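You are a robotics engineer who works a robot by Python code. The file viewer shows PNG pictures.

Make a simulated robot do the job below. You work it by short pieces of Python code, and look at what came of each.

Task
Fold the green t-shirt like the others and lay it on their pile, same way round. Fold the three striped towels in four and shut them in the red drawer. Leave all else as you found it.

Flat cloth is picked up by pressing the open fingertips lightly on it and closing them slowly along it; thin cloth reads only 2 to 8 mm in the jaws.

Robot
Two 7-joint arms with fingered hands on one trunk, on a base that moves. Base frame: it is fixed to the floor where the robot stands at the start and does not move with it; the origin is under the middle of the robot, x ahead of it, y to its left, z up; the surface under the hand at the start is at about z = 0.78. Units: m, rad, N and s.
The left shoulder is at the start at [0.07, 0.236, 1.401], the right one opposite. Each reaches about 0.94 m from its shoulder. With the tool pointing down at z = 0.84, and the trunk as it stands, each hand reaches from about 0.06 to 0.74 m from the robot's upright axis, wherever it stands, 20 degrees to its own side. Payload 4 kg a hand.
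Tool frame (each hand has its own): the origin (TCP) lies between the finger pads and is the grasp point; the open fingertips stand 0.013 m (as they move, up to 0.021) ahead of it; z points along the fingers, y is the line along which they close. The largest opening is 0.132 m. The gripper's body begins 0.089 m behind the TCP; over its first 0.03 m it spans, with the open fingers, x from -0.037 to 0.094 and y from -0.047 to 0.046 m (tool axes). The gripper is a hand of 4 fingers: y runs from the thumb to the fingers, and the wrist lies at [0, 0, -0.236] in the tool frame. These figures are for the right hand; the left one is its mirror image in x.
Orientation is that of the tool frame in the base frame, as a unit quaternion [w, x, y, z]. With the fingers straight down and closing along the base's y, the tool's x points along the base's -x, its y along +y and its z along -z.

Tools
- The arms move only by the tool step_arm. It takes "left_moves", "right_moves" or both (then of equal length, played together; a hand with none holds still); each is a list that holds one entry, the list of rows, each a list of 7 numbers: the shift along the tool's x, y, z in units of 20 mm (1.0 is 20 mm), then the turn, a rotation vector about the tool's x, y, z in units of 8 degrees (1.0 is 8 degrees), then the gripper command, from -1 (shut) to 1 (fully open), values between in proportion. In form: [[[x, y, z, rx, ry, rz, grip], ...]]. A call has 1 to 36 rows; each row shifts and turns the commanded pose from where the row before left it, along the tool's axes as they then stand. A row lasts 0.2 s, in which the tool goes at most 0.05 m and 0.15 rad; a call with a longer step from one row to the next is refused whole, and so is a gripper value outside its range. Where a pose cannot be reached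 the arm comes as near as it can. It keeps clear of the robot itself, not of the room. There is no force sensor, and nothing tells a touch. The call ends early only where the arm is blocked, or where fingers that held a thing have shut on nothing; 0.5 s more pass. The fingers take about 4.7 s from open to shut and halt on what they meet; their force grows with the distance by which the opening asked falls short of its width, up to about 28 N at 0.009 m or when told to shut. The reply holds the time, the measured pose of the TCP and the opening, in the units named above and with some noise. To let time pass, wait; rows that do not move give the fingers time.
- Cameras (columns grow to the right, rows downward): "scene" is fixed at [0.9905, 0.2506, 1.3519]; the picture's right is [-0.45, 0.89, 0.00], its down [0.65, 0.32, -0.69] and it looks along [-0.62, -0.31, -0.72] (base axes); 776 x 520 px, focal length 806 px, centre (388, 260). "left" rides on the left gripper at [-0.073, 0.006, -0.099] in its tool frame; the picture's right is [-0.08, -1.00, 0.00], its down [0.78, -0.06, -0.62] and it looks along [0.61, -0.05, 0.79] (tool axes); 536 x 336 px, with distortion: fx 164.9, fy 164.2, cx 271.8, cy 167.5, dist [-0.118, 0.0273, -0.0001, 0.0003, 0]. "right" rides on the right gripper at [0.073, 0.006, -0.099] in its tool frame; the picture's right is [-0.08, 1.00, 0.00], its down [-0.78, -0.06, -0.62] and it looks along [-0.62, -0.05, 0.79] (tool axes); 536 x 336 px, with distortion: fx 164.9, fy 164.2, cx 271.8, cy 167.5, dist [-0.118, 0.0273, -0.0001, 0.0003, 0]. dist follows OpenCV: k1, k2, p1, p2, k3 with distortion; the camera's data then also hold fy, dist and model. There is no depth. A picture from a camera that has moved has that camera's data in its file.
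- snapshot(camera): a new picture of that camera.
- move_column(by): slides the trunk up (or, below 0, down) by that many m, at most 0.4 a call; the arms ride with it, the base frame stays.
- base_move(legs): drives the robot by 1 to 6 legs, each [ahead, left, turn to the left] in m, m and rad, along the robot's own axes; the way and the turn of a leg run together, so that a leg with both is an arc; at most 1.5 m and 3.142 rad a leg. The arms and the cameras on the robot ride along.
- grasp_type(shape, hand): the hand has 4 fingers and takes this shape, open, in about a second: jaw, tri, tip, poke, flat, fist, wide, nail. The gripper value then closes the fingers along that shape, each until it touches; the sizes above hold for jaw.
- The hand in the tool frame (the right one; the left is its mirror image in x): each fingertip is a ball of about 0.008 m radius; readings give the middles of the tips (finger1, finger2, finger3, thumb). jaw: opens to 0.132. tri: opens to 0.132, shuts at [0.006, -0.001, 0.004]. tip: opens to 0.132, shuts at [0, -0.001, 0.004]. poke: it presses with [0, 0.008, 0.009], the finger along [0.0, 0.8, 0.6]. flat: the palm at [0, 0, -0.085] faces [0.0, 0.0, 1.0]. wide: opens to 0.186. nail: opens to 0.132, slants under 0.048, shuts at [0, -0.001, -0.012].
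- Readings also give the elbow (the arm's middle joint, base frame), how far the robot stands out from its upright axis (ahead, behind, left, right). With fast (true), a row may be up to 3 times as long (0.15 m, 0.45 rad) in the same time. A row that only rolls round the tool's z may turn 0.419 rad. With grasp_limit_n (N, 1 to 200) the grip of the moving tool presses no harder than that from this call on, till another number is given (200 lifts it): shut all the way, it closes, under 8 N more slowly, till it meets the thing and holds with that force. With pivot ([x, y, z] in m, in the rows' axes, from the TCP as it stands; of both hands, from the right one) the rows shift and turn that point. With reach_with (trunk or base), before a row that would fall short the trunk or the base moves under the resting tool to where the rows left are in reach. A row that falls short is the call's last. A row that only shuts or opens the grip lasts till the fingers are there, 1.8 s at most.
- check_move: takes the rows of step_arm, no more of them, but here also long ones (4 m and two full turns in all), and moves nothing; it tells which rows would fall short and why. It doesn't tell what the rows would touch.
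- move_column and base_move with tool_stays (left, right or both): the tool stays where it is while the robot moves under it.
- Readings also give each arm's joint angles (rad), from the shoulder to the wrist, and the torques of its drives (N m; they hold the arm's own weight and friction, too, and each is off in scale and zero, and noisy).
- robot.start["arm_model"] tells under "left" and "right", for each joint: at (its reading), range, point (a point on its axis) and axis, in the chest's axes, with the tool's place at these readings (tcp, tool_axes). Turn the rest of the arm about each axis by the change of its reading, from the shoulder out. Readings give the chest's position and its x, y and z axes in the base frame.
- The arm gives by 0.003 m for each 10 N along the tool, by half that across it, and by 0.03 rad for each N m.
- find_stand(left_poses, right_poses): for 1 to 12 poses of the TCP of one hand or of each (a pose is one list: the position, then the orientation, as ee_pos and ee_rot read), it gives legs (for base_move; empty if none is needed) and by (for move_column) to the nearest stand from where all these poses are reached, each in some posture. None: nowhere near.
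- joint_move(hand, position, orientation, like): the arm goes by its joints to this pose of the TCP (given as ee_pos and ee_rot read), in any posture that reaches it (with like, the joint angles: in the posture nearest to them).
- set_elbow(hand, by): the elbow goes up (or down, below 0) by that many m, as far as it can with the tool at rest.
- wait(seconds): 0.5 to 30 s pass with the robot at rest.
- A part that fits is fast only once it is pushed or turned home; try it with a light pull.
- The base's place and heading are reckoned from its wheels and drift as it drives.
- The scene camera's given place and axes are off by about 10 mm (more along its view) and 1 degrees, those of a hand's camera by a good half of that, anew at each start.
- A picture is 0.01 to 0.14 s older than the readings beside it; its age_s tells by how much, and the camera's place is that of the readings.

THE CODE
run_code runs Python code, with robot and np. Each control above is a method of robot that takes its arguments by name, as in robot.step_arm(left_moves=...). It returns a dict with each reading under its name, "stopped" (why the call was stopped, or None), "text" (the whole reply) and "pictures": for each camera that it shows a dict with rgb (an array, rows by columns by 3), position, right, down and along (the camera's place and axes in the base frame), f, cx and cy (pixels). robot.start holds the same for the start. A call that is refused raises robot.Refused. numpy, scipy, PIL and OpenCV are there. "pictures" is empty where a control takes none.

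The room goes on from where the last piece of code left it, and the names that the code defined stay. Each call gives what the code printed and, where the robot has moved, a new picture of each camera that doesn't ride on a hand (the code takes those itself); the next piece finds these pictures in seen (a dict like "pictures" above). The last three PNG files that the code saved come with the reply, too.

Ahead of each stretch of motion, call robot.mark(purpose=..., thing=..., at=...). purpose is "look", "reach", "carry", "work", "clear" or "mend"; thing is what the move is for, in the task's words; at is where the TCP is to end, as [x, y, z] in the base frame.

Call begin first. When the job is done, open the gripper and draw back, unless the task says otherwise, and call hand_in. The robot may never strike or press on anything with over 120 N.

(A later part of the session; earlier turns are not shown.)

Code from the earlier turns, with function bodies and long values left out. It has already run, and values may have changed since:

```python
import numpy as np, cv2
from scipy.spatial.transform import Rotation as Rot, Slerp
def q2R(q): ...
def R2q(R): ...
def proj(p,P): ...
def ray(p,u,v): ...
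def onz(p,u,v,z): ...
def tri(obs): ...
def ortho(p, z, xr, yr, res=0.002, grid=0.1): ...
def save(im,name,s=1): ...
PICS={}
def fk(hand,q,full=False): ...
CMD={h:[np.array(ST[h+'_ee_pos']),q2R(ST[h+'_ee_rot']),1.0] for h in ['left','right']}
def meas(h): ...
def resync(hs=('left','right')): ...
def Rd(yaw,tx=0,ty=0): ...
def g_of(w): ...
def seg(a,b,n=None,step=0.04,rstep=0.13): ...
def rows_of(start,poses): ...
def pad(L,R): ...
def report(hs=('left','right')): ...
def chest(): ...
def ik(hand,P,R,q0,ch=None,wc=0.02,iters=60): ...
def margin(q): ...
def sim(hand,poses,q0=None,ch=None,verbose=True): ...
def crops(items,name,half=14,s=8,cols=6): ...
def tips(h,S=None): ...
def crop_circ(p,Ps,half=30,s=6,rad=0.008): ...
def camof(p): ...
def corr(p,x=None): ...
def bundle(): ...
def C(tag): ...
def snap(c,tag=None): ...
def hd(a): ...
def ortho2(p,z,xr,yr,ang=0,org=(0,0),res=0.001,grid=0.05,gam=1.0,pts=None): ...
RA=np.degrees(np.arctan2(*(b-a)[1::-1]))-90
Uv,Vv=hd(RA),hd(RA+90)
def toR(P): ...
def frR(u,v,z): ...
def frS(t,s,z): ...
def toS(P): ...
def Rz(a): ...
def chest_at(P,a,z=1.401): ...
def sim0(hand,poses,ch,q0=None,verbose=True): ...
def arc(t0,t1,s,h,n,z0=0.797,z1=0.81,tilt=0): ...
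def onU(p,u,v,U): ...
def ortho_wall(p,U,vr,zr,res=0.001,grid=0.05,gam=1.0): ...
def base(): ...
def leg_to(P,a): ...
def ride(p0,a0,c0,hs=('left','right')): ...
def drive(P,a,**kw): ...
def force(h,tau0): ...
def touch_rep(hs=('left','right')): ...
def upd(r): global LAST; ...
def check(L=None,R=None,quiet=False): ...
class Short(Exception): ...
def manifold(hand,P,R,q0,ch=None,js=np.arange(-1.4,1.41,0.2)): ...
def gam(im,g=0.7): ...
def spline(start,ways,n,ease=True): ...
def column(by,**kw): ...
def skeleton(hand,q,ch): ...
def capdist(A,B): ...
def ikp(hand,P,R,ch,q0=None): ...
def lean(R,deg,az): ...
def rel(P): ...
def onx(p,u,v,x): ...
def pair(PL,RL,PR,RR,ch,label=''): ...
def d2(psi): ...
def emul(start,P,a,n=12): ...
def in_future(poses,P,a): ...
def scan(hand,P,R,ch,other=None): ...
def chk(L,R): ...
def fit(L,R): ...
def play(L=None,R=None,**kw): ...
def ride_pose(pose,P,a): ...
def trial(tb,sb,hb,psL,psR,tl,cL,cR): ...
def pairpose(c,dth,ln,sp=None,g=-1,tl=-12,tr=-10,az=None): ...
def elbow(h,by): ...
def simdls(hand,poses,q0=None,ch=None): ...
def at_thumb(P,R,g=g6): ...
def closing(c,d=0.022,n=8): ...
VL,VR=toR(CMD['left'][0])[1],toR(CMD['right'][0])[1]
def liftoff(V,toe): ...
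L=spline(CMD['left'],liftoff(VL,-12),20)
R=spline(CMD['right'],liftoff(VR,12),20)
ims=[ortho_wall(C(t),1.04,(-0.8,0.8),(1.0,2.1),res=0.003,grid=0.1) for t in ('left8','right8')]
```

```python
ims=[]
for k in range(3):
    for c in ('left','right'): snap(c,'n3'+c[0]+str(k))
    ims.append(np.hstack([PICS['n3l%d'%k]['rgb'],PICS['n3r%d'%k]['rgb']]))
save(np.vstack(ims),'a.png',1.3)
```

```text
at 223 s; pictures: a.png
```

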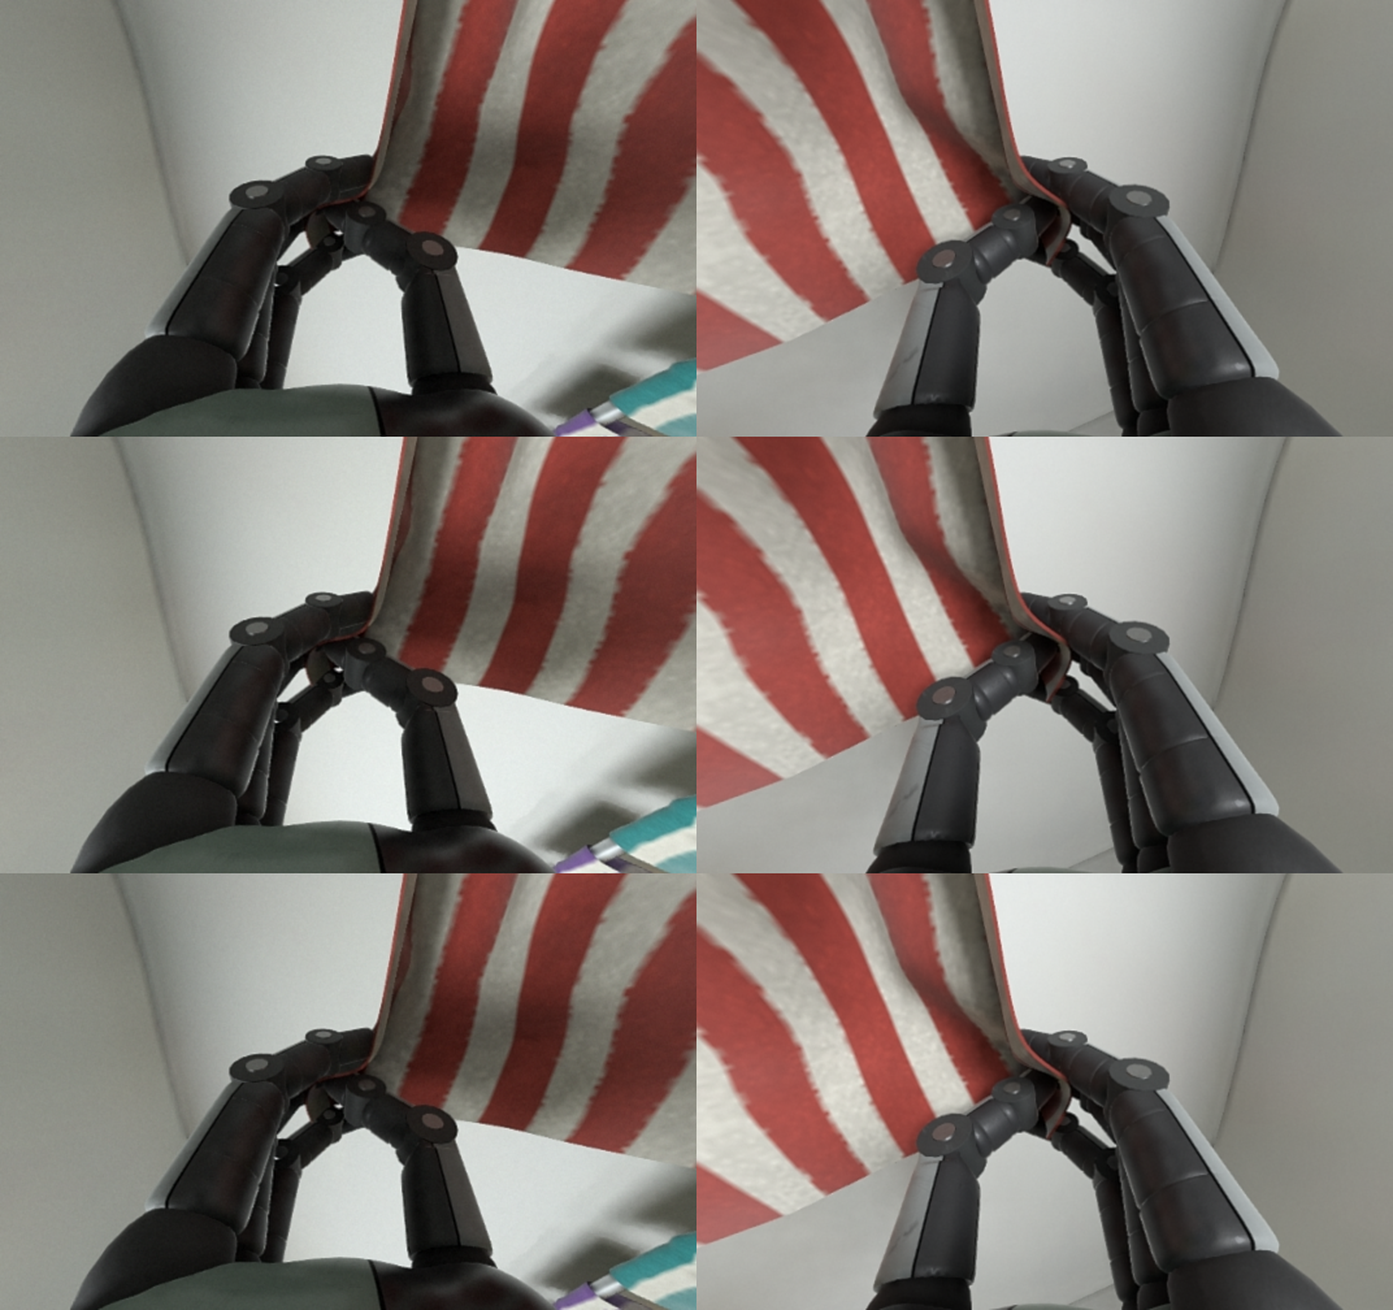

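```python
def plane_img(p,O,e1,e2,r1,r2,res=0.0005):
    a=np.arange(r1[0],r1[1],res); b=np.arange(r2[0],r2[1],res)
    P=O+a[:,None,None]*e1+b[None,:,None]*e2
    uv,ok=proj(p,P.reshape(-1,3)); uv=uv.reshape(len(a),len(b),2).astype(np.float32); uv[~ok.reshape(len(a),len(b))]=-10
    return cv2.remap(p['rgb'],uv[...,0],uv[...,1],cv2.INTER_LINEAR)
ims=[]
for ang in (-10,0,10,20):
    e1=np.sin(np.radians(ang))*Uv-np.cos(np.radians(ang))*np.array([0,0,1.])
    O=frR(0.745+0.014,-0.315,1.772)
    a=plane_img(C('n3l2'),O,e1,-Vv,(-0.03,0.27),(-0.15,0.15),0.001); b=plane_img(C('n3r2'),O,e1,-Vv,(-0.03,0.27),(-0.15,0.15),0.001)
    im=np.hstack([a[:,:150],b[:,150:]]); cv2.putText(im,str(ang),(5,15),0,0.5,(0,255,0),1); ims.append(im)
save(np.hstack(ims),'a.png',1.3)
save(ortho_wall(C('left7'),0.90,(-0.5,-0.1),(1.05,1.38),res=0.001),'b.png',1.3)
```

```text
at 223 s; pictures: a.png, b.png
```

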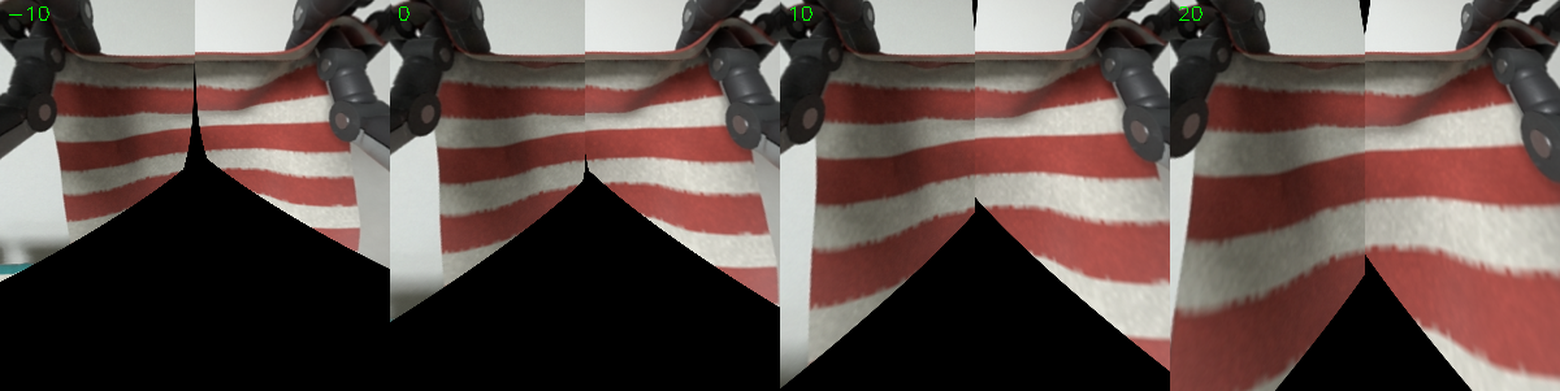

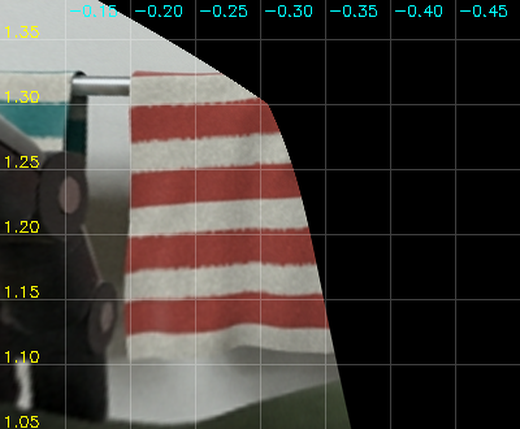

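```python
TZ=0.78
def ori(yaw,pitch,az): return lean(Rd(yaw),pitch,az)
def Bkeys(P0,phi,head,half=0.101,pend=35,toe=12,mix=0.5):
    """P0: first contact (base frame), phi: direction of the lay (base deg), head: base heading"""
    ks=[(-0.02,0.49,70,0.7),(0.05,0.40,58,0.6),(0.15,0.30,48,0.5),(0.245,0.205,42,0.4),(0.17,0.195,38,0.4),(0.09,0.15,pend,0.4),(0.035,0.08,pend,0.4),(0.02,0.03,pend,0.4)]
    out={}
    for h,sg in (('left',1),('right',-1)):
        out[h]=[]
        for s,z,pit,m in ks:
            P=P0+s*hd(phi)+sg*half*hd(phi+90); P[2]=TZ+z
            az=phi+(head-phi)*mix-sg*toe
            yaw=phi+(head-phi)*mix*0.6-sg*toe
            out[h].append((P,ori(yaw,pit,az),-1))
    return out['left'],out['right']
def Ckeys(P0,phi,s1=0.04,s2=0.195,flip=(0,0),z=0.795):
    A=P0+s1*hd(phi); B=P0+s2*hd(phi); A[2]=B[2]=z
    f=phi-90 if np.cos(np.radians(phi-90-RA))>0 else phi+90
    PL,PR=(A,B) if (A-B)@hd(f+90)>0 else (B,A)
    return (PL,Rd(f+180*flip[0],-2),g_of(0.085)),(PR,Rd(f+180*flip[1],-2),g_of(0.085))
def fut(X,P,a,dz=0): return [(p+[0,0,dz],R,g) for p,R,g in in_future(X,P,a)]
for phi,Pc,bs in ((-45,(0.66,0.12),[(0.12,0.17,0),(0.12,0.17,-15),(0.12,0.17,-30),(0.06,0.17,-20)]),(45,(0.66,0.2),[(0.12,0.12,0),(0.12,0.12,15),(0.12,0.12,30),(0.06,0.12,25)])):
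    P0=frR(*Pc,TZ)-0.115*hd(RA+phi)
    for u,v,a in bs:
        Pb=frR(u,v,0); L,R=Bkeys(P0,RA+phi,RA+a); L,R=fut(L,Pb,RA+a),fut(R,Pb,RA+a)
        mid=lambda h,X:[((CMD[h][0]+X[0][0])/2+0.08*hd(RA),X[0][1]@Rot.from_rotvec(0.5*Rot.from_matrix(X[0][1].T@CMD[h][1]).as_rotvec()).as_matrix(),-1)]
        L=mid('left',L)+L;R=mid('right',R)+R
        print(phi,(u,v,a),chk(L,R))
```

```text
-45 (0.12, 0.17, 0) [('right', 'row 2, 3, 4 (row 2: joint 6 at its end (1 is at the shoulder); short by 0.242 m and 0.297 ')]
-45 (0.12, 0.17, -15) [('left ', 'row 2, 3 (row 2: joint 4, 5 at its end (1 is at the shoulder); short by 0.168 m and 0.209 '), ('right', 'row 2, 3, 4 (row 2: joint 6 at its end (1 is at the shoulder); short by 0.24 m and 0.279 r')]
-45 (0.12, 0.17, -30) [('left ', 'row 2, 3, 4 (row 2: joint 4, 5 at its end (1 is at the shoulder); short by 0.296 m and 0.3'), ('right', 'row 2, 3, 4 (row 2: joint 6 at its end (1 is at the shoulder); short by 0.257 m and 0.262 ')]
-45 (0.06, 0.17, -20) [('right', 'row 2, 3 (row 2: joint 6 at its end (1 is at the shoulder); short by 0.176 m and 0.209 rad')]
45 (0.12, 0.12, 0) [('left ', 'row 2, 3, 4, 5, 6, 7, 8, 9 (row 2: joint 4 at its end (1 is at the shoulder); short by 0.2')]
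45 (0.12, 0.12, 15) [('left ', 'row 2, 3 (row 2: joint 6 at its end (1 is at the shoulder); short by 0.217 m and 0.244 rad'), ('right', 'row 2, 3, 4, 5, 6, 7, 8, 9 (row 2: joint 4, 5 at its end (1 is at the shoulder); short by ')]
45 (0.12, 0.12, 30) [('left ', 'row 2, 3 (row 2: joint 6 at its end (1 is at the shoulder); short by 0.232 m and 0.227 rad'), ('right', 'row 2, 3, 4, 5, 6, 7, 8, 9 (row 2: joint 4 at its end (1 is at the shoulder); short by 0.2')]
45 (0.06, 0.12, 25) [('left ', 'row 2, 3 (row 2: joint 6 at its end (1 is at the shoulder); short by 0.161 m and 0.157 rad'), ('right', "row 2, 3, 4, 5, 6, 7, 8, 9 (row 2: the arm would meet the robot's body; short by 0.139 m a")]
at 223 s; pictures: scene
```

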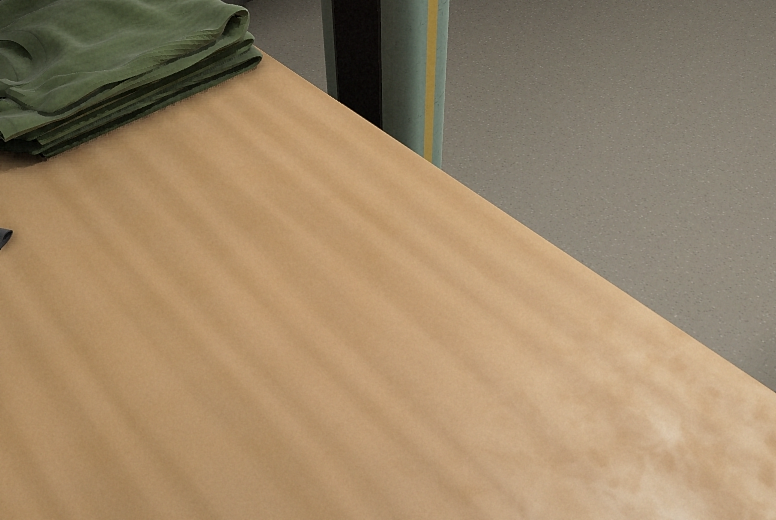

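```python
def Bkeys2(P0,phi,head,half=0.101,toe=12,pits=(68,55,38,18,12,5,0,-8),mix=0.4):
    """P0: first contact (far edge); the lay runs along -hd(phi)"""
    ks=[(-0.02,0.49),(0.05,0.40),(0.15,0.30),(0.245,0.205),(0.17,0.195),(0.09,0.15),(0.035,0.08),(0.015,0.03)]
    out={}
    for h,sg in (('left',1),('right',-1)):
        out[h]=[]
        for (s,z),pit in zip(ks,pits):
            P=P0-s*hd(phi)+sg*half*hd(phi+90); P[2]=TZ+z
            az=phi+(head-phi)*mix-sg*toe
            yaw=phi+(head-phi)*mix*0.5-sg*toe
            out[h].append((P,ori(yaw,pit,az),-1))
    return out['left'],out['right']
def midk(h,X): return [((CMD[h][0]+X[0][0])/2+0.05*hd(RA),X[0][1]@Rot.from_rotvec(0.5*Rot.from_matrix(X[0][1].T@CMD[h][1]).as_rotvec()).as_matrix(),-1)]
for phi,Pc,bs in ((-45,(0.64,0.14),[(0.12,0.17,0),(0.12,0.17,-12),(0.12,0.17,-25)]),(45,(0.62,0.17),[(0.12,0.14,0),(0.12,0.14,12),(0.12,0.14,25)])):
    P0=frR(*Pc,TZ)+0.115*hd(RA+phi)
    for u,v,a in bs:
      for dz in (0,0.1):
        Pb=frR(u,v,0); L,R=Bkeys2(P0,RA+phi,RA+a); L,R=fut(L,Pb,RA+a,dz),fut(R,Pb,RA+a,dz)
        L=midk('left',L)+L;R=midk('right',R)+R
        print(phi,(u,v,a),'chest',1.45-dz,chk(L,R))
```

```text
-45 (0.12, 0.17, 0) chest 1.45 [('left ', 'row 8, 9 (row 8: the arm is stretched; short by 0.017 m and 0.017 rad; the last pose is in')]
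-45 (0.12, 0.17, 0) chest 1.3499999999999999 [('left ', 'row 9 (row 9: joint 3 at its end (1 is at the shoulder); short by 0.055 m and 0.14 rad; th'), ('right', 'row 3, 4, 5, 6, 7 (row 3: joint 4, 6 at its end (1 is at the shoulder); short by 0.067 m a')]
-45 (0.12, 0.17, -12) chest 1.45 [('left ', 'row 9 (row 9: the arm is stretched; short by 0.033 m and 0.087 rad; the last pose is in re')]
-45 (0.12, 0.17, -12) chest 1.3499999999999999 [('left ', 'row 9 (row 9: joint 3 at its end (1 is at the shoulder); short by 0.02 m and 0.052 rad; an'), ('right', 'row 3, 4, 5, 6, 7 (row 3: joint 6 at its end (1 is at the shoulder); short by 0.043 m and ')]
-45 (0.12, 0.17, -25) chest 1.45 [('right', "row 7, 8, 9 (row 7: the arm would meet the robot's body; short by 0.042 m and 0.052 rad; t")]
-45 (0.12, 0.17, -25) chest 1.3499999999999999 [('right', 'row 4, 5, 6, 7, 8, 9 (row 4: joint 6 at its end (1 is at the shoulder); short by 0.139 m a')]
45 (0.12, 0.14, 0) chest 1.45 [('right', 'row 9 (row 9: the arm is stretched; short by 0.054 m and 0.14 rad; the last pose is in rea')]
45 (0.12, 0.14, 0) chest 1.3499999999999999 [('left ', 'row 2, 3, 4, 5, 6, 7, 8 (row 2: joint 4 at its end (1 is at the shoulder); short by 0.062 '), ('right', 'row 9 (row 9: joint 2, 3 at its end (1 is at the shoulder); short by 0.043 m and 0.105 rad')]
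45 (0.12, 0.14, 12) chest 1.45 [('right', 'row 9 (row 9: the arm is stretched; short by 0.02 m and 0.052 rad; the last pose is in rea')]
45 (0.12, 0.14, 12) chest 1.3499999999999999 [('left ', 'row 3, 4, 5, 6, 7 (row 3: joint 6 at its end (1 is at the shoulder); short by 0.083 m and '), ('right', 'row 9 (row 9: joint 3 at its end (1 is at the shoulder); short by 0.008 m and 0.017 rad; a')]
45 (0.12, 0.14, 25) chest 1.45 [('left ', "row 7, 8, 9 (row 7: the arm would meet the robot's body; short by 0.027 m and 0.035 rad; t")]
45 (0.12, 0.14, 25) chest 1.3499999999999999 [('left ', 'row 3, 4, 5, 6, 7, 8, 9 (row 3: joint 6 at its end (1 is at the shoulder); short by 0.048 ')]
at 223 s; pictures: scene
```

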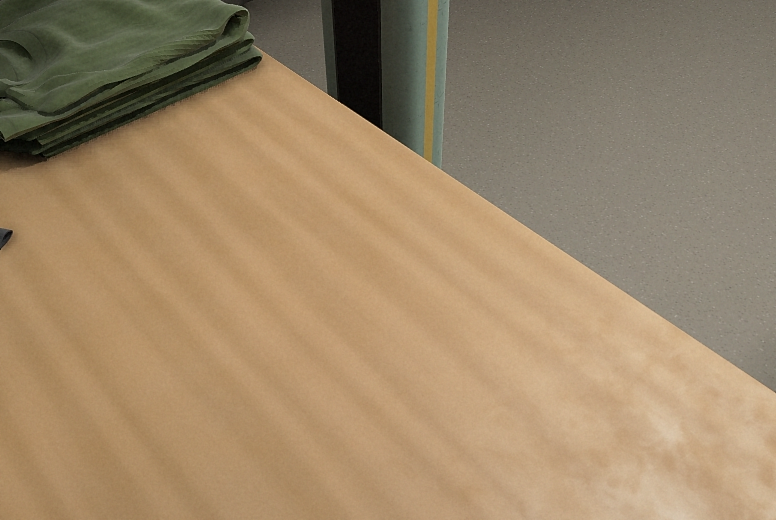

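```python
def Ckeys(Pc,phi,sL=-0.08,sR=0.075,flip=(1,0),z=0.795,w=0.085):
    PL=Pc+sL*hd(phi);PR=Pc+sR*hd(phi);PL[2]=PR[2]=z
    return (PL,Rd(phi+90-180*flip[0],-2),g_of(w)),(PR,Rd(phi+90-180*flip[1],-2),g_of(w))
def up(k,dz,R=None): return (k[0]+[0,0,dz],k[1] if R is None else R,k[2])
def between(a,b,t): return seg(a,b,n=100)[int(t*100)-1]
for Pc,(u,v,a),phi in (((0.62,0.11),(0.13,0.14,-10),-45),((0.60,0.11),(0.13,0.14,-10),-45),((0.60,0.11),(0.13,0.14,-5),-45),((0.60,0.11),(0.13,0.14,-5),-50),((0.60,0.11),(0.13,0.14,0),-48)):
    for dz in (0,0.04):
        PC=frR(*Pc,TZ); P0=PC+0.115*hd(RA+phi); Pb=frR(u,v,0)
        L,R=Bkeys2(P0,RA+phi,RA+a,pits=(68,55,38,18,12,6,3,0))
        cl,cr=Ckeys(PC,RA+phi)
        L+= [up(L[-1],0.08),up(between(L[-1],cl,0.5),0.1),up(cl,0.07),cl,up(cl,0.14)]; R+=[up(R[-1],0.08),up(between(R[-1],cr,0.5),0.1),up(cr,0.07),cr,up(cr,0.14)]
        L,R=fut(L,Pb,RA+a,dz),fut(R,Pb,RA+a,dz)
        L=midk('left',L)+L;R=midk('right',R)+R
        print(Pc,phi,(u,v,a),'chest',round(1.45-dz,2),chk(L,R))
```

```text
(0.62, 0.11) -45 (0.13, 0.14, -10) chest 1.45 []
(0.62, 0.11) -45 (0.13, 0.14, -10) chest 1.41 [('right', 'row 4, 5, 12, 13, 14 (row 4: joint 6 at its end (1 is at the shoulder); short by 0.118 m a')]
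(0.6, 0.11) -45 (0.13, 0.14, -10) chest 1.45 [('right', "row 14 (row 14: the arm would meet the robot's body; short by 0.035 m and 0.0 rad; another")]
(0.6, 0.11) -45 (0.13, 0.14, -10) chest 1.41 [('right', 'row 3, 4, 5, 6, 12, 13, 14 (row 3: joint 6 at its end (1 is at the shoulder); short by 0.0')]
(0.6, 0.11) -45 (0.13, 0.14, -5) chest 1.45 []
(0.6, 0.11) -45 (0.13, 0.14, -5) chest 1.41 [('right', 'row 2, 3, 4, 5, 6 (row 2: joint 3, 4 at its end (1 is at the shoulder); short by 0.076 m a')]
(0.6, 0.11) -50 (0.13, 0.14, -5) chest 1.45 [('left ', 'row 9, 12, 13, 14 (row 9: the arm is stretched; short by 0.006 m and 0.0 rad; another post'), ('right', 'row 2, 3, 4, 5 (row 2: joint 3, 4 at its end (1 is at the shoulder); short by 0.102 m and ')]
(0.6, 0.11) -50 (0.13, 0.14, -5) chest 1.41 [('right', 'row 2, 3, 4, 5, 6, 7 (row 2: joint 3, 4, 6 at its end (1 is at the shoulder); short by 0.1')]
(0.6, 0.11) -48 (0.13, 0.14, 0) chest 1.45 [('left ', 'row 9, 10, 12, 14 (row 9: the arm is stretched; short by 0.026 m and 0.017 rad; another po'), ('right', 'row 2, 3, 4, 5, 6 (row 2: joint 4 at its end (1 is at the shoulder); short by 0.193 m and ')]
(0.6, 0.11) -48 (0.13, 0.14, 0) chest 1.41 [('left ', "row 9 (row 9: the arm would meet the robot's body; short by 0.006 m and 0.0 rad; another p"), ('right', 'row 2, 3, 4, 5, 6, 7 (row 2: joint 4 at its end (1 is at the shoulder); short by 0.171 m a')]
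at 223 s; pictures: scene
```

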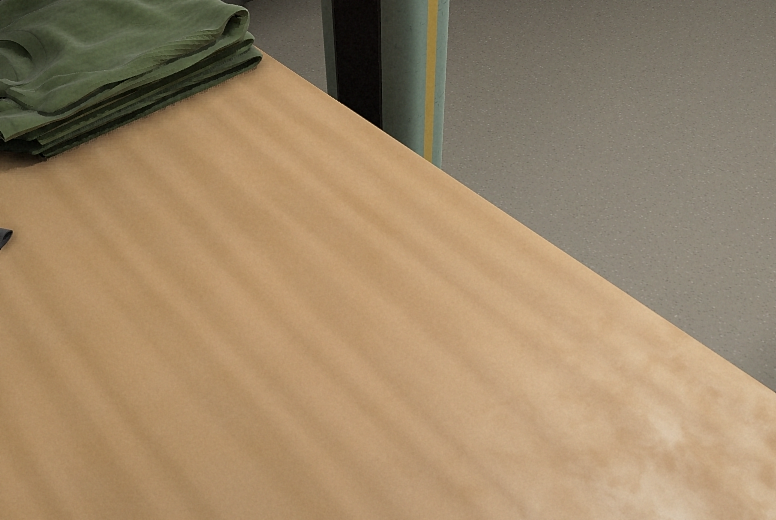

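```python
PHI=RA-45; STAND=frR(0.13,0.14,0); HEAD=RA-10
PC=frR(0.62,0.11,TZ); P0=PC+0.115*hd(PHI)
robot.mark(purpose='carry',thing='red striped towel',at=[float(P0[0]),float(P0[1]),1.27])
drive(STAND,HEAD)
for c in ('left','right'): snap(c,'n4'+c[0])
save(np.vstack([PICS['n4l']['rgb'],PICS['n4r']['rgb']]),'a.png',1.3)
L,R=Bkeys2(P0,PHI,HEAD,pits=(68,55,38,18,12,6,3,0))
def midk(h,X): return [((CMD[h][0]+X[0][0])/2+0.04*hd(HEAD),X[0][1]@Rot.from_rotvec(0.6*Rot.from_matrix(X[0][1].T@CMD[h][1]).as_rotvec()).as_matrix(),-1)]
L1=spline(CMD['left'],midk('left',L)+L[:1],16);R1=spline(CMD['right'],midk('right',R)+R[:1],16)
print(chk(L1+L[1:],R1+R[1:]))
print(np.round([np.linalg.norm(a[0]-b[0]) for a,b in zip(L1,R1)],3))
print(np.round(simdls('left',L1+L[1:])[12:],2));print(np.round(simdls('right',R1+R[1:])[12:],2))
```

```text
base [0.124 0.142 0.   ] -30.65 wanted [0.13 0.14 0.  ] -30.87
left [ 0.7388 -0.108   1.7694] err mm [ 4.6 -3.3 -1.9] rot err deg [-0.2  0.1 -0.3] w 0.0 q [ 1.17 -0.17 -0.01  2.15 -0.47 -1.42  0.43]
right [ 0.6362 -0.2818  1.7697] err mm [ 4.9 -3.2 -1.6] rot err deg [-0.1  0.1 -0.2] w 0.0 q [ 1.24 -0.08 -0.44  2.09  0.81 -1.4  -0.43]
[('left ', 'row 23 (row 23: the arm is stretched; short by 0.006 m and 0.0 rad; the last pose is in re')]
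[0.201 0.2   0.2   0.199 0.199 0.198 0.196 0.192 0.19  0.19  0.191 0.194
 0.196 0.199 0.201 0.202]
[[ 0.5  -0.38  0.34  2.02 -1.29 -1.15  0.44]
 [ 0.48 -0.37  0.34  1.99 -1.31 -1.14  0.43]
 [ 0.46 -0.37  0.34  1.97 -1.33 -1.14  0.43]
 [ 0.44 -0.36  0.34  1.96 -1.34 -1.14  0.42]
 [ 0.33  0.06  0.1   2.04 -1.47 -1.01  0.95]
 [ 0.25  0.53 -0.2   2.12 -1.47 -0.84  1.32]
 [ 0.34  0.79 -0.57  2.05 -1.47 -0.75  1.55]
 [ 0.74  0.64 -0.94  1.74 -1.47 -0.67  1.66]
 [ 0.88  0.36 -1.05  1.21 -1.41 -0.68  1.45]
 [ 0.97  0.06 -1.14  0.55 -1.12 -0.57  1.07]
 [ 0.85 -0.21 -0.19  0.18 -0.02 -1.05 -0.4 ]]
[[ 1.74  0.61 -2.11  2.38  0.73 -1.8   1.42]
 [ 1.72  0.59 -2.14  2.39  0.73 -1.83  1.47]
 [ 1.7   0.58 -2.16  2.39  0.73 -1.85  1.51]
 [ 1.67  0.56 -2.17  2.39  0.73 -1.87  1.53]
 [ 1.46  0.43 -2.14  2.34  0.81 -1.96  1.51]
 [ 1.14  0.27 -2.06  2.22  0.94 -2.01  1.4 ]
 [ 0.73  0.18 -1.86  1.99  1.13 -1.98  1.03]
 [ 0.57  0.26 -1.51  1.9   1.25 -1.97  0.55]
 [ 0.38  0.15 -1.06  1.62  1.37 -1.88 -0.04]
 [ 0.24 -0.2  -0.44  1.27  1.22 -1.46 -0.47]
 [ 0.3  -0.3  -0.16  1.04  0.95 -1.28 -0.4 ]]
at 228 s; pictures: scene, a.png
```

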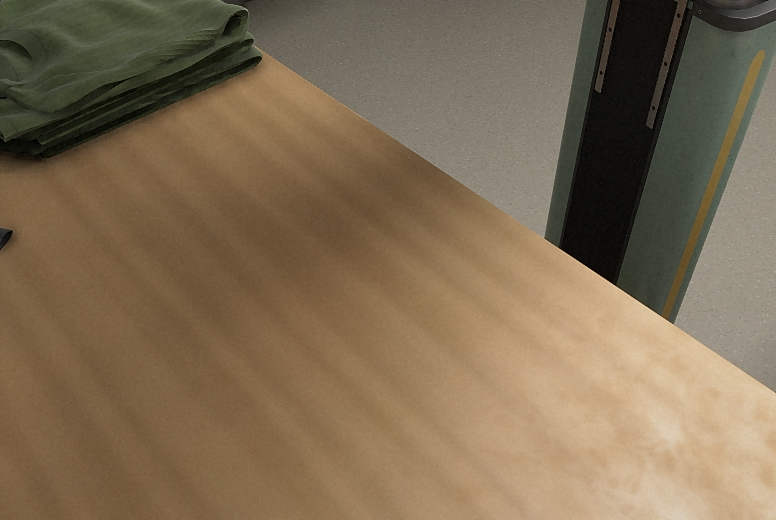

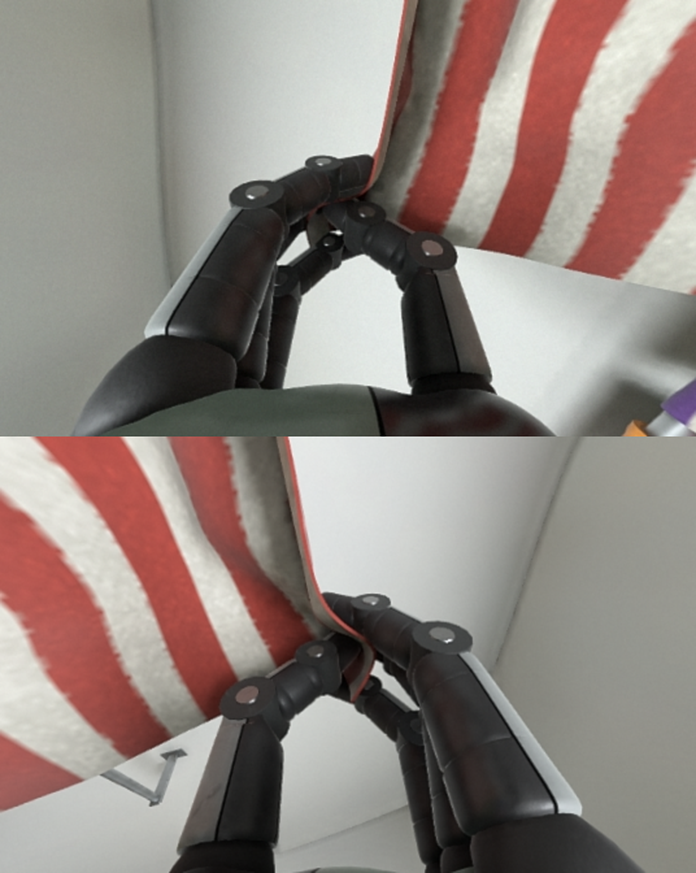

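```python
resync(); 
for h in CMD: CMD[h][2]=-1
def Bk(P0,phi,head,par,half=0.101,ks=((-0.02,0.49),(0.05,0.40),(0.15,0.30),(0.245,0.205),(0.17,0.195),(0.09,0.15),(0.035,0.08),(0.015,0.03))):
    out={}
    for h,sg in (('left',1),('right',-1)):
        out[h]=[]; pits,azs,yaws=par[h]
        for (s,z),pit,az,yw in zip(ks,pits,azs,yaws):
            P=P0-s*hd(phi)+sg*half*hd(phi+90); P[2]=TZ+z
            out[h].append((P,ori(phi+yw,pit,head+az),-1))
    return out['left'],out['right']
def dense(start,ways,step=0.03):
    out=[];a=tuple(start)
    for w in ways: out+=seg(a,w,step=step); a=w
    return out
par={'left':((70,58,42,24,16,10,8,8),(-22,-24,-28,-32,-30,-25,-22,-20),(2,2,0,-3,-5,-5,-5,-5)),
     'right':((70,58,44,28,20,10,3,0),(8,12,18,25,22,15,10,5),(30,30,28,26,22,18,16,15))}
for pc in ((0.62,0.11),(0.64,0.11),(0.66,0.10)):
    PC=frR(*pc,TZ); P0=PC+0.115*hd(PHI)
    L,R=Bk(P0,PHI,HEAD,par)
    def pre(h,X): 
        a=between(CMD[h],X[0],0.35);b=between(CMD[h],X[0],0.7)
        return [(a[0]+0.03*hd(HEAD),a[1],-1),(b[0]+0.04*hd(HEAD),b[1],-1)]
    L1=spline(CMD['left'],pre('left',L)+L[:1],16);R1=spline(CMD['right'],pre('right',R)+R[:1],16)
    print(pc,chk(L1+L[1:],R1+R[1:]))
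    idx=[7,11]+list(range(15,23))
    print(np.hstack([np.round(simdls('left',L1+L[1:])[idx],2),np.round(simdls('right',R1+R[1:])[idx],2)]))
np.set_printoptions(linewidth=160)
```

```text
(0.62, 0.11) []
[[ 0.66 -0.25  0.04  2.16 -0.64 -1.26  0.29  1.1   0.55 -1.06  2.35  1.07
  -1.48  0.17]
 [ 0.43 -0.14 -0.04  2.1  -0.6  -1.14  0.23  1.18  0.79 -1.54  2.41  1.
  -1.41  0.69]
 [ 0.27 -0.05 -0.15  2.08 -0.49 -1.09  0.16  1.74  0.79 -2.29  2.48  0.61
  -1.42  1.62]
 [ 0.14 -0.2   0.16  2.13 -1.06 -1.2   0.37  1.5   0.68 -2.26  2.47  0.69
  -1.47  1.58]
 [ 0.1   0.08  0.23  2.14 -1.47 -1.05  1.1   1.15  0.51 -2.17  2.37  0.82
  -1.54  1.48]
 [ 0.07  0.63 -0.22  2.09 -1.47 -0.86  1.33  0.57  0.38 -1.8   2.16  0.98
  -1.56  1.01]
 [ 0.58  0.62 -0.75  1.79 -1.47 -0.79  1.56  0.22  0.31 -1.2   2.05  0.99
  -1.64  0.48]
 [ 0.75  0.37 -0.87  1.3  -1.39 -0.83  1.37  0.15  0.11 -0.8   1.76  0.96
  -1.69  0.16]
 [ 0.84  0.16 -0.98  0.8  -1.06 -0.75  1.02  0.19 -0.11 -0.46  1.37  0.85
  -1.53 -0.04]
 [ 0.9  -0.05 -1.01  0.31 -0.81 -0.59  0.73  0.26 -0.21 -0.26  1.11  0.73
  -1.37 -0.06]]
(0.64, 0.11) []
[[ 0.67 -0.23  0.04  2.13 -0.64 -1.23  0.29  1.04  0.48 -0.99  2.31  1.11
  -1.45  0.04]
 [ 0.46 -0.12 -0.04  2.05 -0.59 -1.12  0.23  0.96  0.65 -1.29  2.35  1.2
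  -1.38  0.28]
 [ 0.31 -0.05 -0.13  2.01 -0.5  -1.07  0.16  1.54  0.72 -2.2   2.4   1.24
  -1.4   0.96]
 [ 0.19 -0.18  0.15  2.07 -1.02 -1.19  0.35  1.44  0.57 -2.29  2.39  1.28
  -1.47  1.06]
 [ 0.19 -0.09  0.41  2.05 -1.47 -1.14  1.06  1.15  0.4  -2.22  2.3   1.36
  -1.55  1.02]
 [ 0.11  0.59 -0.2   2.02 -1.47 -0.87  1.29  0.6   0.28 -1.83  2.07  1.47
  -1.6   0.57]
 [ 0.59  0.59 -0.71  1.71 -1.47 -0.79  1.5   0.38  0.25 -1.33  1.95  1.47
  -1.71  0.14]
 [ 0.77  0.34 -0.84  1.21 -1.37 -0.84  1.29  0.3   0.07 -0.91  1.59  1.46
  -1.75 -0.24]
 [ 0.88  0.11 -0.95  0.66 -1.02 -0.73  0.91  0.29 -0.27 -0.32  1.19  1.19
  -1.4  -0.47]
 [ 0.89 -0.13 -0.57  0.15 -0.5  -0.79  0.18  0.38 -0.33 -0.08  0.94  0.93
  -1.23 -0.34]]
(0.66, 0.1) [('left ', 'row 23 (row 23: the arm is stretched; short by 0.009 m and 0.0 rad; the last pose is in re'), ('right', "row 22 (row 22: the arm would meet the robot's body; short by 0.015 m and 0.017 rad; anoth")]
[[ 0.69 -0.17  0.    2.1  -0.59 -1.2   0.32  0.92  0.35 -0.82  2.28  1.09
  -1.41 -0.15]
 [ 0.5  -0.07 -0.09  1.99 -0.53 -1.09  0.25  0.55  0.31 -0.77  2.3   1.05
  -1.28 -0.15]
 [ 0.37 -0.01 -0.18  1.94 -0.46 -1.04  0.19  0.32  0.36 -0.79  2.35  1.03
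  -1.2  -0.08]
 [ 0.23 -0.1   0.07  2.   -0.91 -1.15  0.35  0.25  0.25 -0.95  2.33  1.47
  -1.22 -0.46]
 [ 0.24 -0.16  0.41  1.97 -1.47 -1.24  0.91 -0.09 -0.05 -0.87  2.26  1.47
  -1.11 -0.67]
 [ 0.13  0.24  0.25  1.91 -1.47 -0.99  1.29 -0.28 -0.25 -0.84  2.04  1.47
  -1.07 -0.71]
 [ 0.56  0.47 -0.56  1.61 -1.47 -0.89  1.41 -0.08 -0.4  -0.42  1.87  1.47
  -1.04 -1.26]
 [ 0.76  0.26 -0.72  1.09 -1.34 -0.93  1.15  0.24 -0.4  -0.18  1.45  1.47
  -1.13 -1.19]
 [ 0.92  0.01 -0.84  0.45 -0.91 -0.76  0.71  0.4  -0.4  -0.02  1.06  1.27
  -1.18 -0.74]
 [ 0.91 -0.21 -0.15  0.07 -0.01 -0.85 -0.44  0.51 -0.39  0.13  0.78  0.98
  -1.07 -0.49]]
at 228 s; pictures: scene
```

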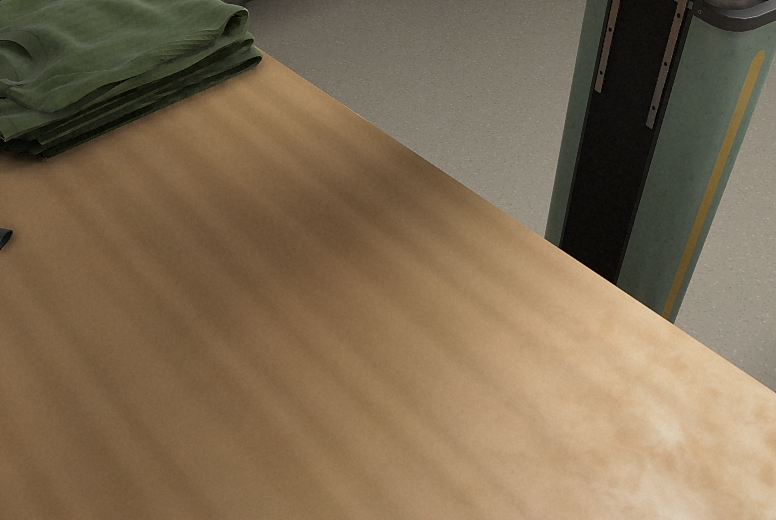

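```python
par={'left':((70,58,42,24,16,10,8,8),(-28,-28,-30,-32,-30,-25,-22,-20),(0,0,0,-3,-5,-5,-5,-5)),
     'right':((70,57,42,26,18,9,3,0),(-4,0,8,15,15,12,10,5),(26,26,25,24,21,18,16,15))}
PC=frR(0.63,0.11,TZ); P0=PC+0.115*hd(PHI)
L,R=Bk(P0,PHI,HEAD,par)
L1=spline(CMD['left'],pre('left',L)+L[:1],18);R1=spline(CMD['right'],pre('right',R)+R[:1],18)
c=chk(L1+L[1:],R1+R[1:]); print(c)
print(np.round([np.linalg.norm(a[0]-b[0]) for a,b in zip(L1,R1)],3))
if not c:
    play(L1,R1)
    for c in ('left','right','scene'): snap(c,'n5'+c[0])
    save(np.vstack([PICS['n5l']['rgb'],PICS['n5r']['rgb']]),'a.png',1.3); save(PICS['n5s']['rgb'],'b.png',1.6)
```

```text
[]
[0.201 0.2   0.198 0.197 0.196 0.195 0.194 0.193 0.193 0.193 0.194 0.195 0.196 0.197 0.199 0.2   0.201 0.202]
left [ 0.7712 -0.2053  1.2692] err mm [-4.  -1.7 -0.8] rot err deg [-0.   0.1 -0.4] w 0.0 q [ 0.38  0.12 -0.13  2.03 -0.85 -0.96  0.63]
right [ 0.591  -0.2859  1.2699] err mm [ 0.2  0.3 -0.1] rot err deg [ 0.3 -0.3 -0.3] w 0.0 q [ 1.66  0.64 -2.14  2.4   0.56 -1.73  1.58]
at 233 s; pictures: scene, a.png, b.png
```

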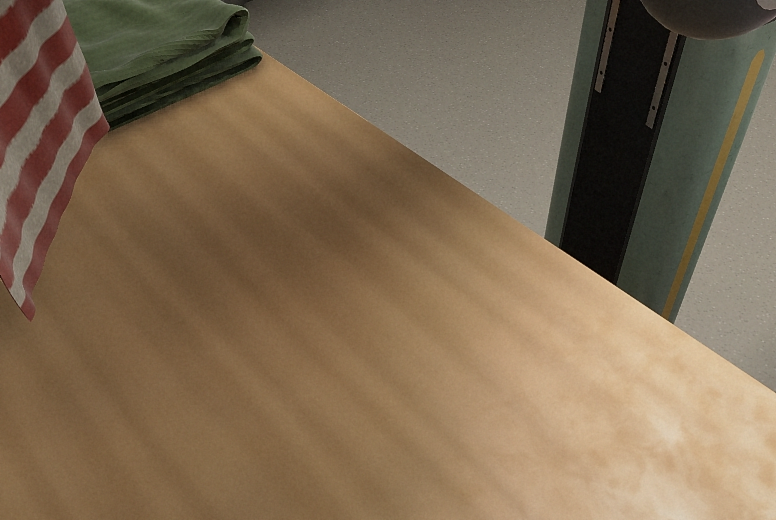

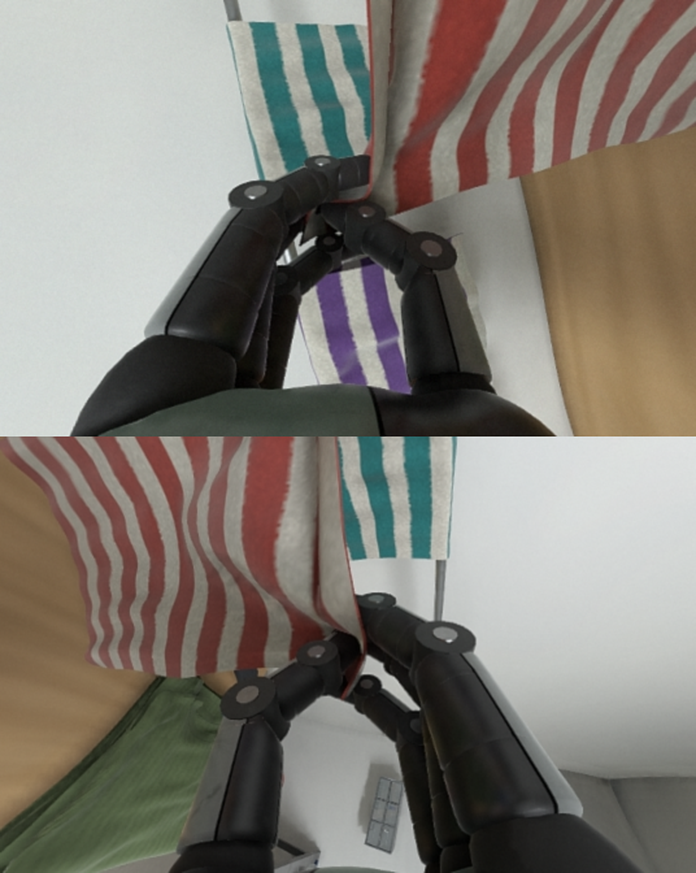

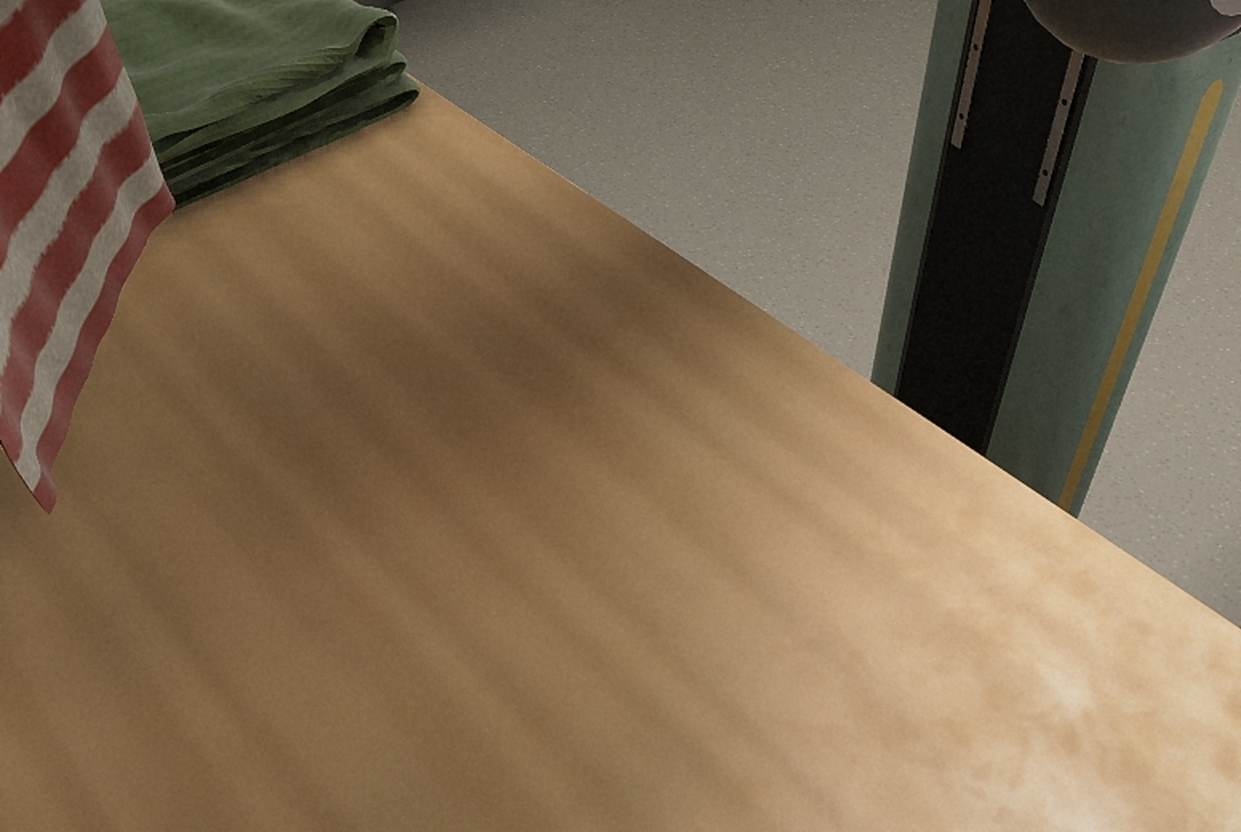

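```python
S=snap('scene','n6s'); Rr=snap('right','n6r'); Ll=snap('left','n6l')
crops([('n6s',32,320),('n6s',109,128),('n6r',66,172)],'a.png',half=20,s=8,cols=3)
X,e=tri([(S,109,128),(Rr,66,172)]); print(toR(X),e)
def sw(P,O=None): d=np.array(P)-(P0 if O is None else O); return np.round([-d@hd(PHI),d@hd(PHI+90),P[2]-TZ],3)
print('right corner s,w,h',sw(X))
for z in (0.78,0.80,0.82,0.84): print(z,sw(onz(S,32,320,z)),sw(onz(S,109,128,z)))
print(sw(meas('left')[0]),sw(meas('right')[0]))
```

```text
[ 0.615 -0.08   0.88 ] [array([-0.7,  0. ]), array([-0.2,  0.1])]
right corner s,w,h [-0.009 -0.145  0.1  ]
0.78 [-0.057  0.02   0.   ] [-0.073 -0.277  0.   ]
0.8 [-0.045  0.036  0.02 ] [-0.06 -0.25  0.02]
0.82 [-0.032  0.052  0.04 ] [-0.047 -0.224  0.04 ]
0.84 [-0.02   0.068  0.06 ] [-0.034 -0.197  0.06 ]
[-0.02   0.097  0.489] [-0.02  -0.101  0.49 ]
at 233 s; pictures: a.png
```

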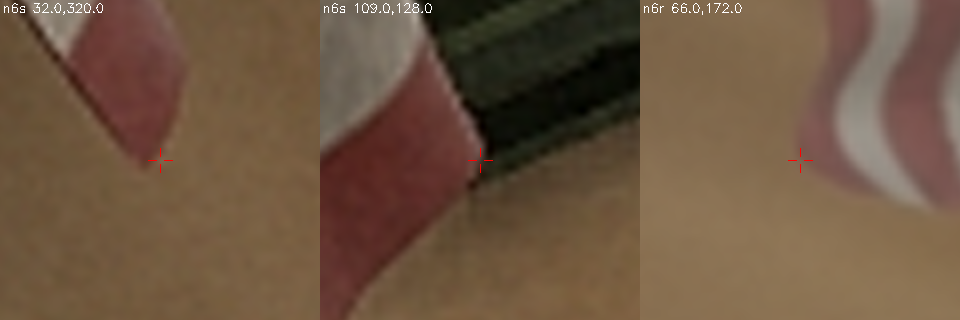

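```python
save(gam(PICS['n6r']['rgb'][0:230,0:320],0.7) if 'gam' in globals() and callable(gam) else PICS['n6r']['rgb'][0:230,0:320],'a.png',4)
O=(meas('left')[0]+meas('right')[0])/2
ims=[]
for ds in (0.0,0.012,0.024):
    a=plane_img(Rr,O+ds*hd(PHI),np.array([0,0,-1.]),-hd(PHI+90),(-0.02,0.5),(-0.17,0.17),0.001); ims.append(a)
for ds in (-0.02,):
    ims.append(plane_img(S,O+ds*hd(PHI),np.array([0,0,-1.]),-hd(PHI+90),(-0.02,0.5),(-0.17,0.17),0.001))
im=np.hstack(ims)
for k in range(11): cv2.line(im,(0,20+50*k),(im.shape[1],20+50*k),(0,255,255),1)
save(im,'b.png',1.1)
```

```text
at 233 s; pictures: a.png, b.png
```

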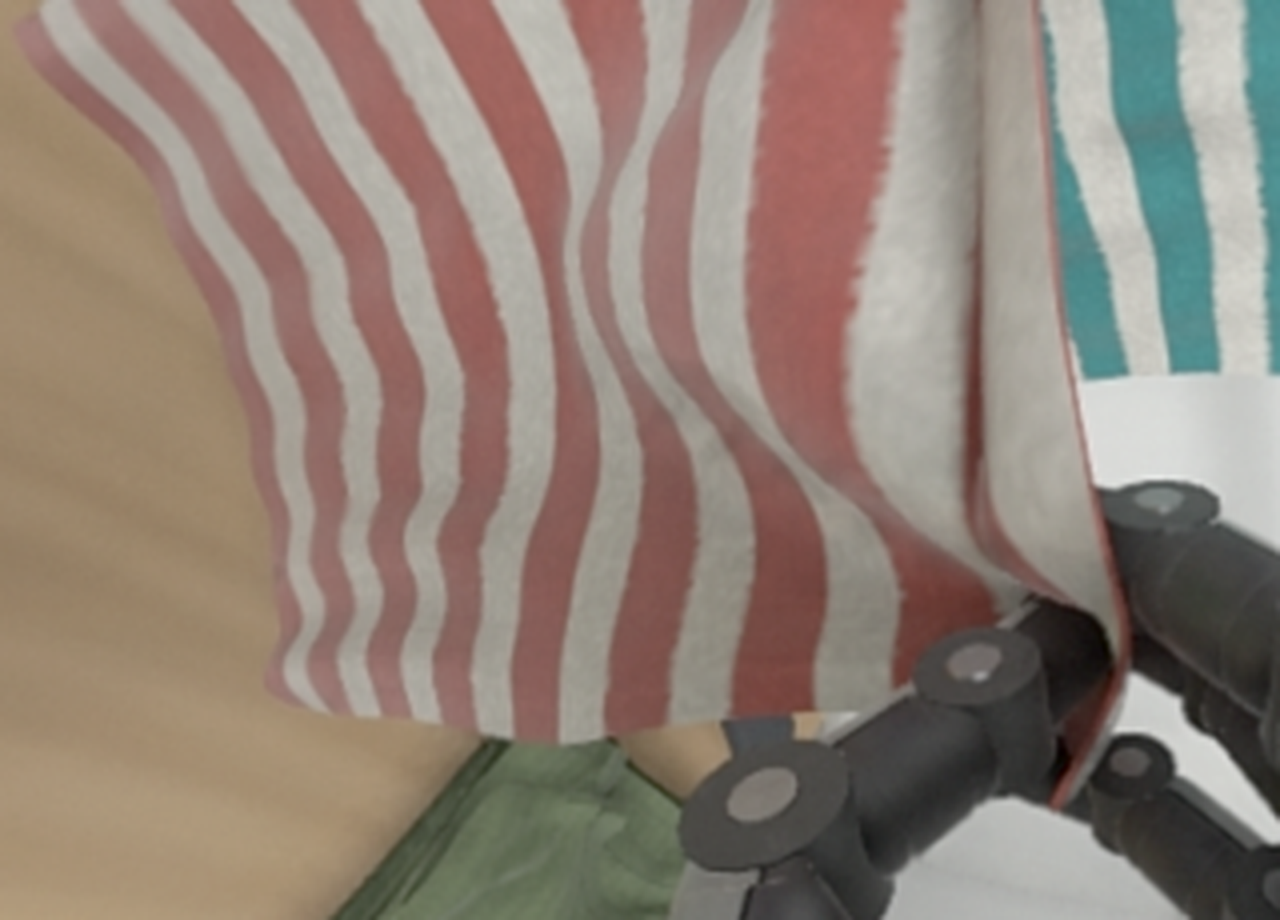

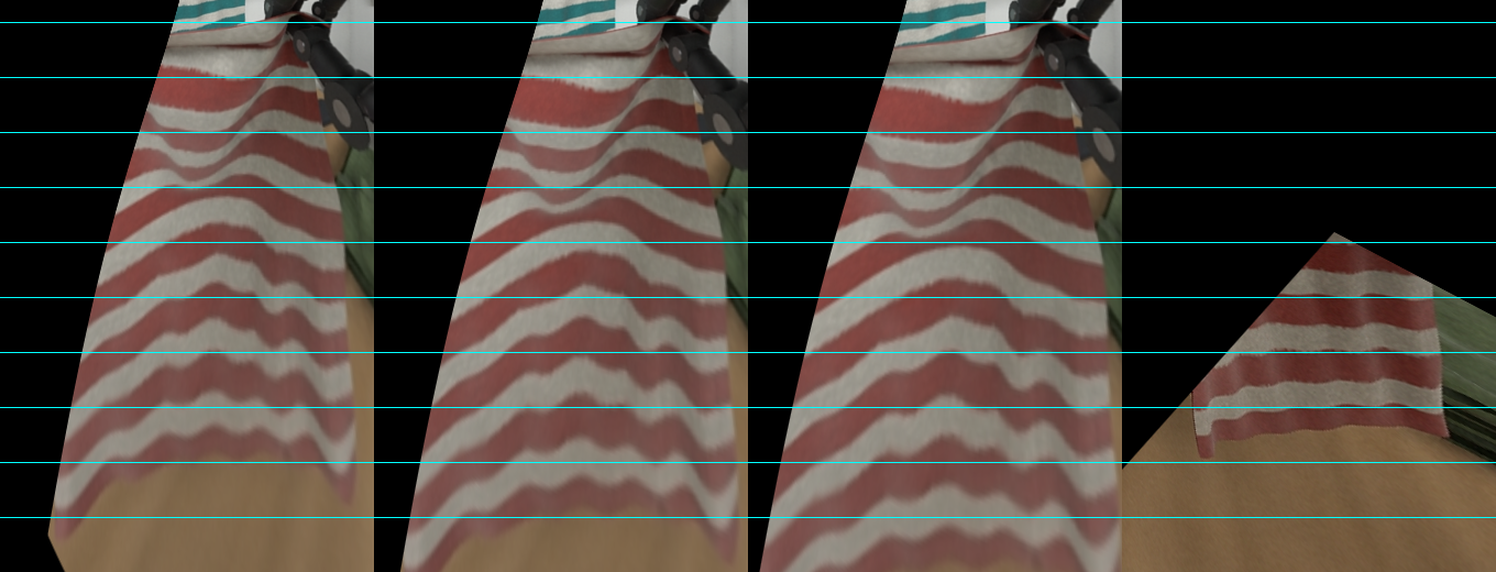

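```python
ks=((-0.02,0.49),(0.0,0.415),(0.115,0.30),(0.23,0.19),(0.16,0.18),(0.09,0.14),(0.035,0.08),(0.015,0.03))
par={'left':((70,60,42,24,16,10,8,8),(-28,-28,-30,-32,-30,-25,-22,-20),(0,0,0,-3,-5,-5,-5,-5)),
     'right':((70,60,42,24,18,9,3,0),(-4,0,8,15,15,12,10,5),(26,26,25,24,21,18,16,15))}
L,R=Bk(P0,PHI,HEAD,par,ks=ks)
L2=spline(CMD['left'],L[1:4],16);R2=spline(CMD['right'],R[1:4],16)
c=chk(L2+L[4:],R2+R[4:]); print(c)
if not c:
    robot.mark(purpose='work',thing='red striped towel',at=[float(x) for x in (L[-1][0]+R[-1][0])/2])
    play(L2,R2)
    for c in ('left','right','scene'): snap(c,'n7'+c[0])
    save(np.vstack([PICS['n7l']['rgb'],PICS['n7r']['rgb']]),'a.png',1.5); save(PICS['n7s']['rgb'],'b.png',1.6)
```

```text
[]
left [0.6694 0.0254 0.9691] err mm [-3.6  0.9 -0.9] rot err deg [-0.3  0.5 -0.3] w 0.0 q [ 0.2   0.79 -0.49  2.03 -1.22 -0.78  1.33]
right [ 0.4888 -0.0554  0.9695] err mm [ 0.1  2.6 -0.5] rot err deg [ 0.1 -0.  -0.1] w 0.0 q [ 0.52  0.32 -1.69  2.05  1.01 -1.64  0.9 ]
at 237 s; pictures: scene, a.png, b.png
```

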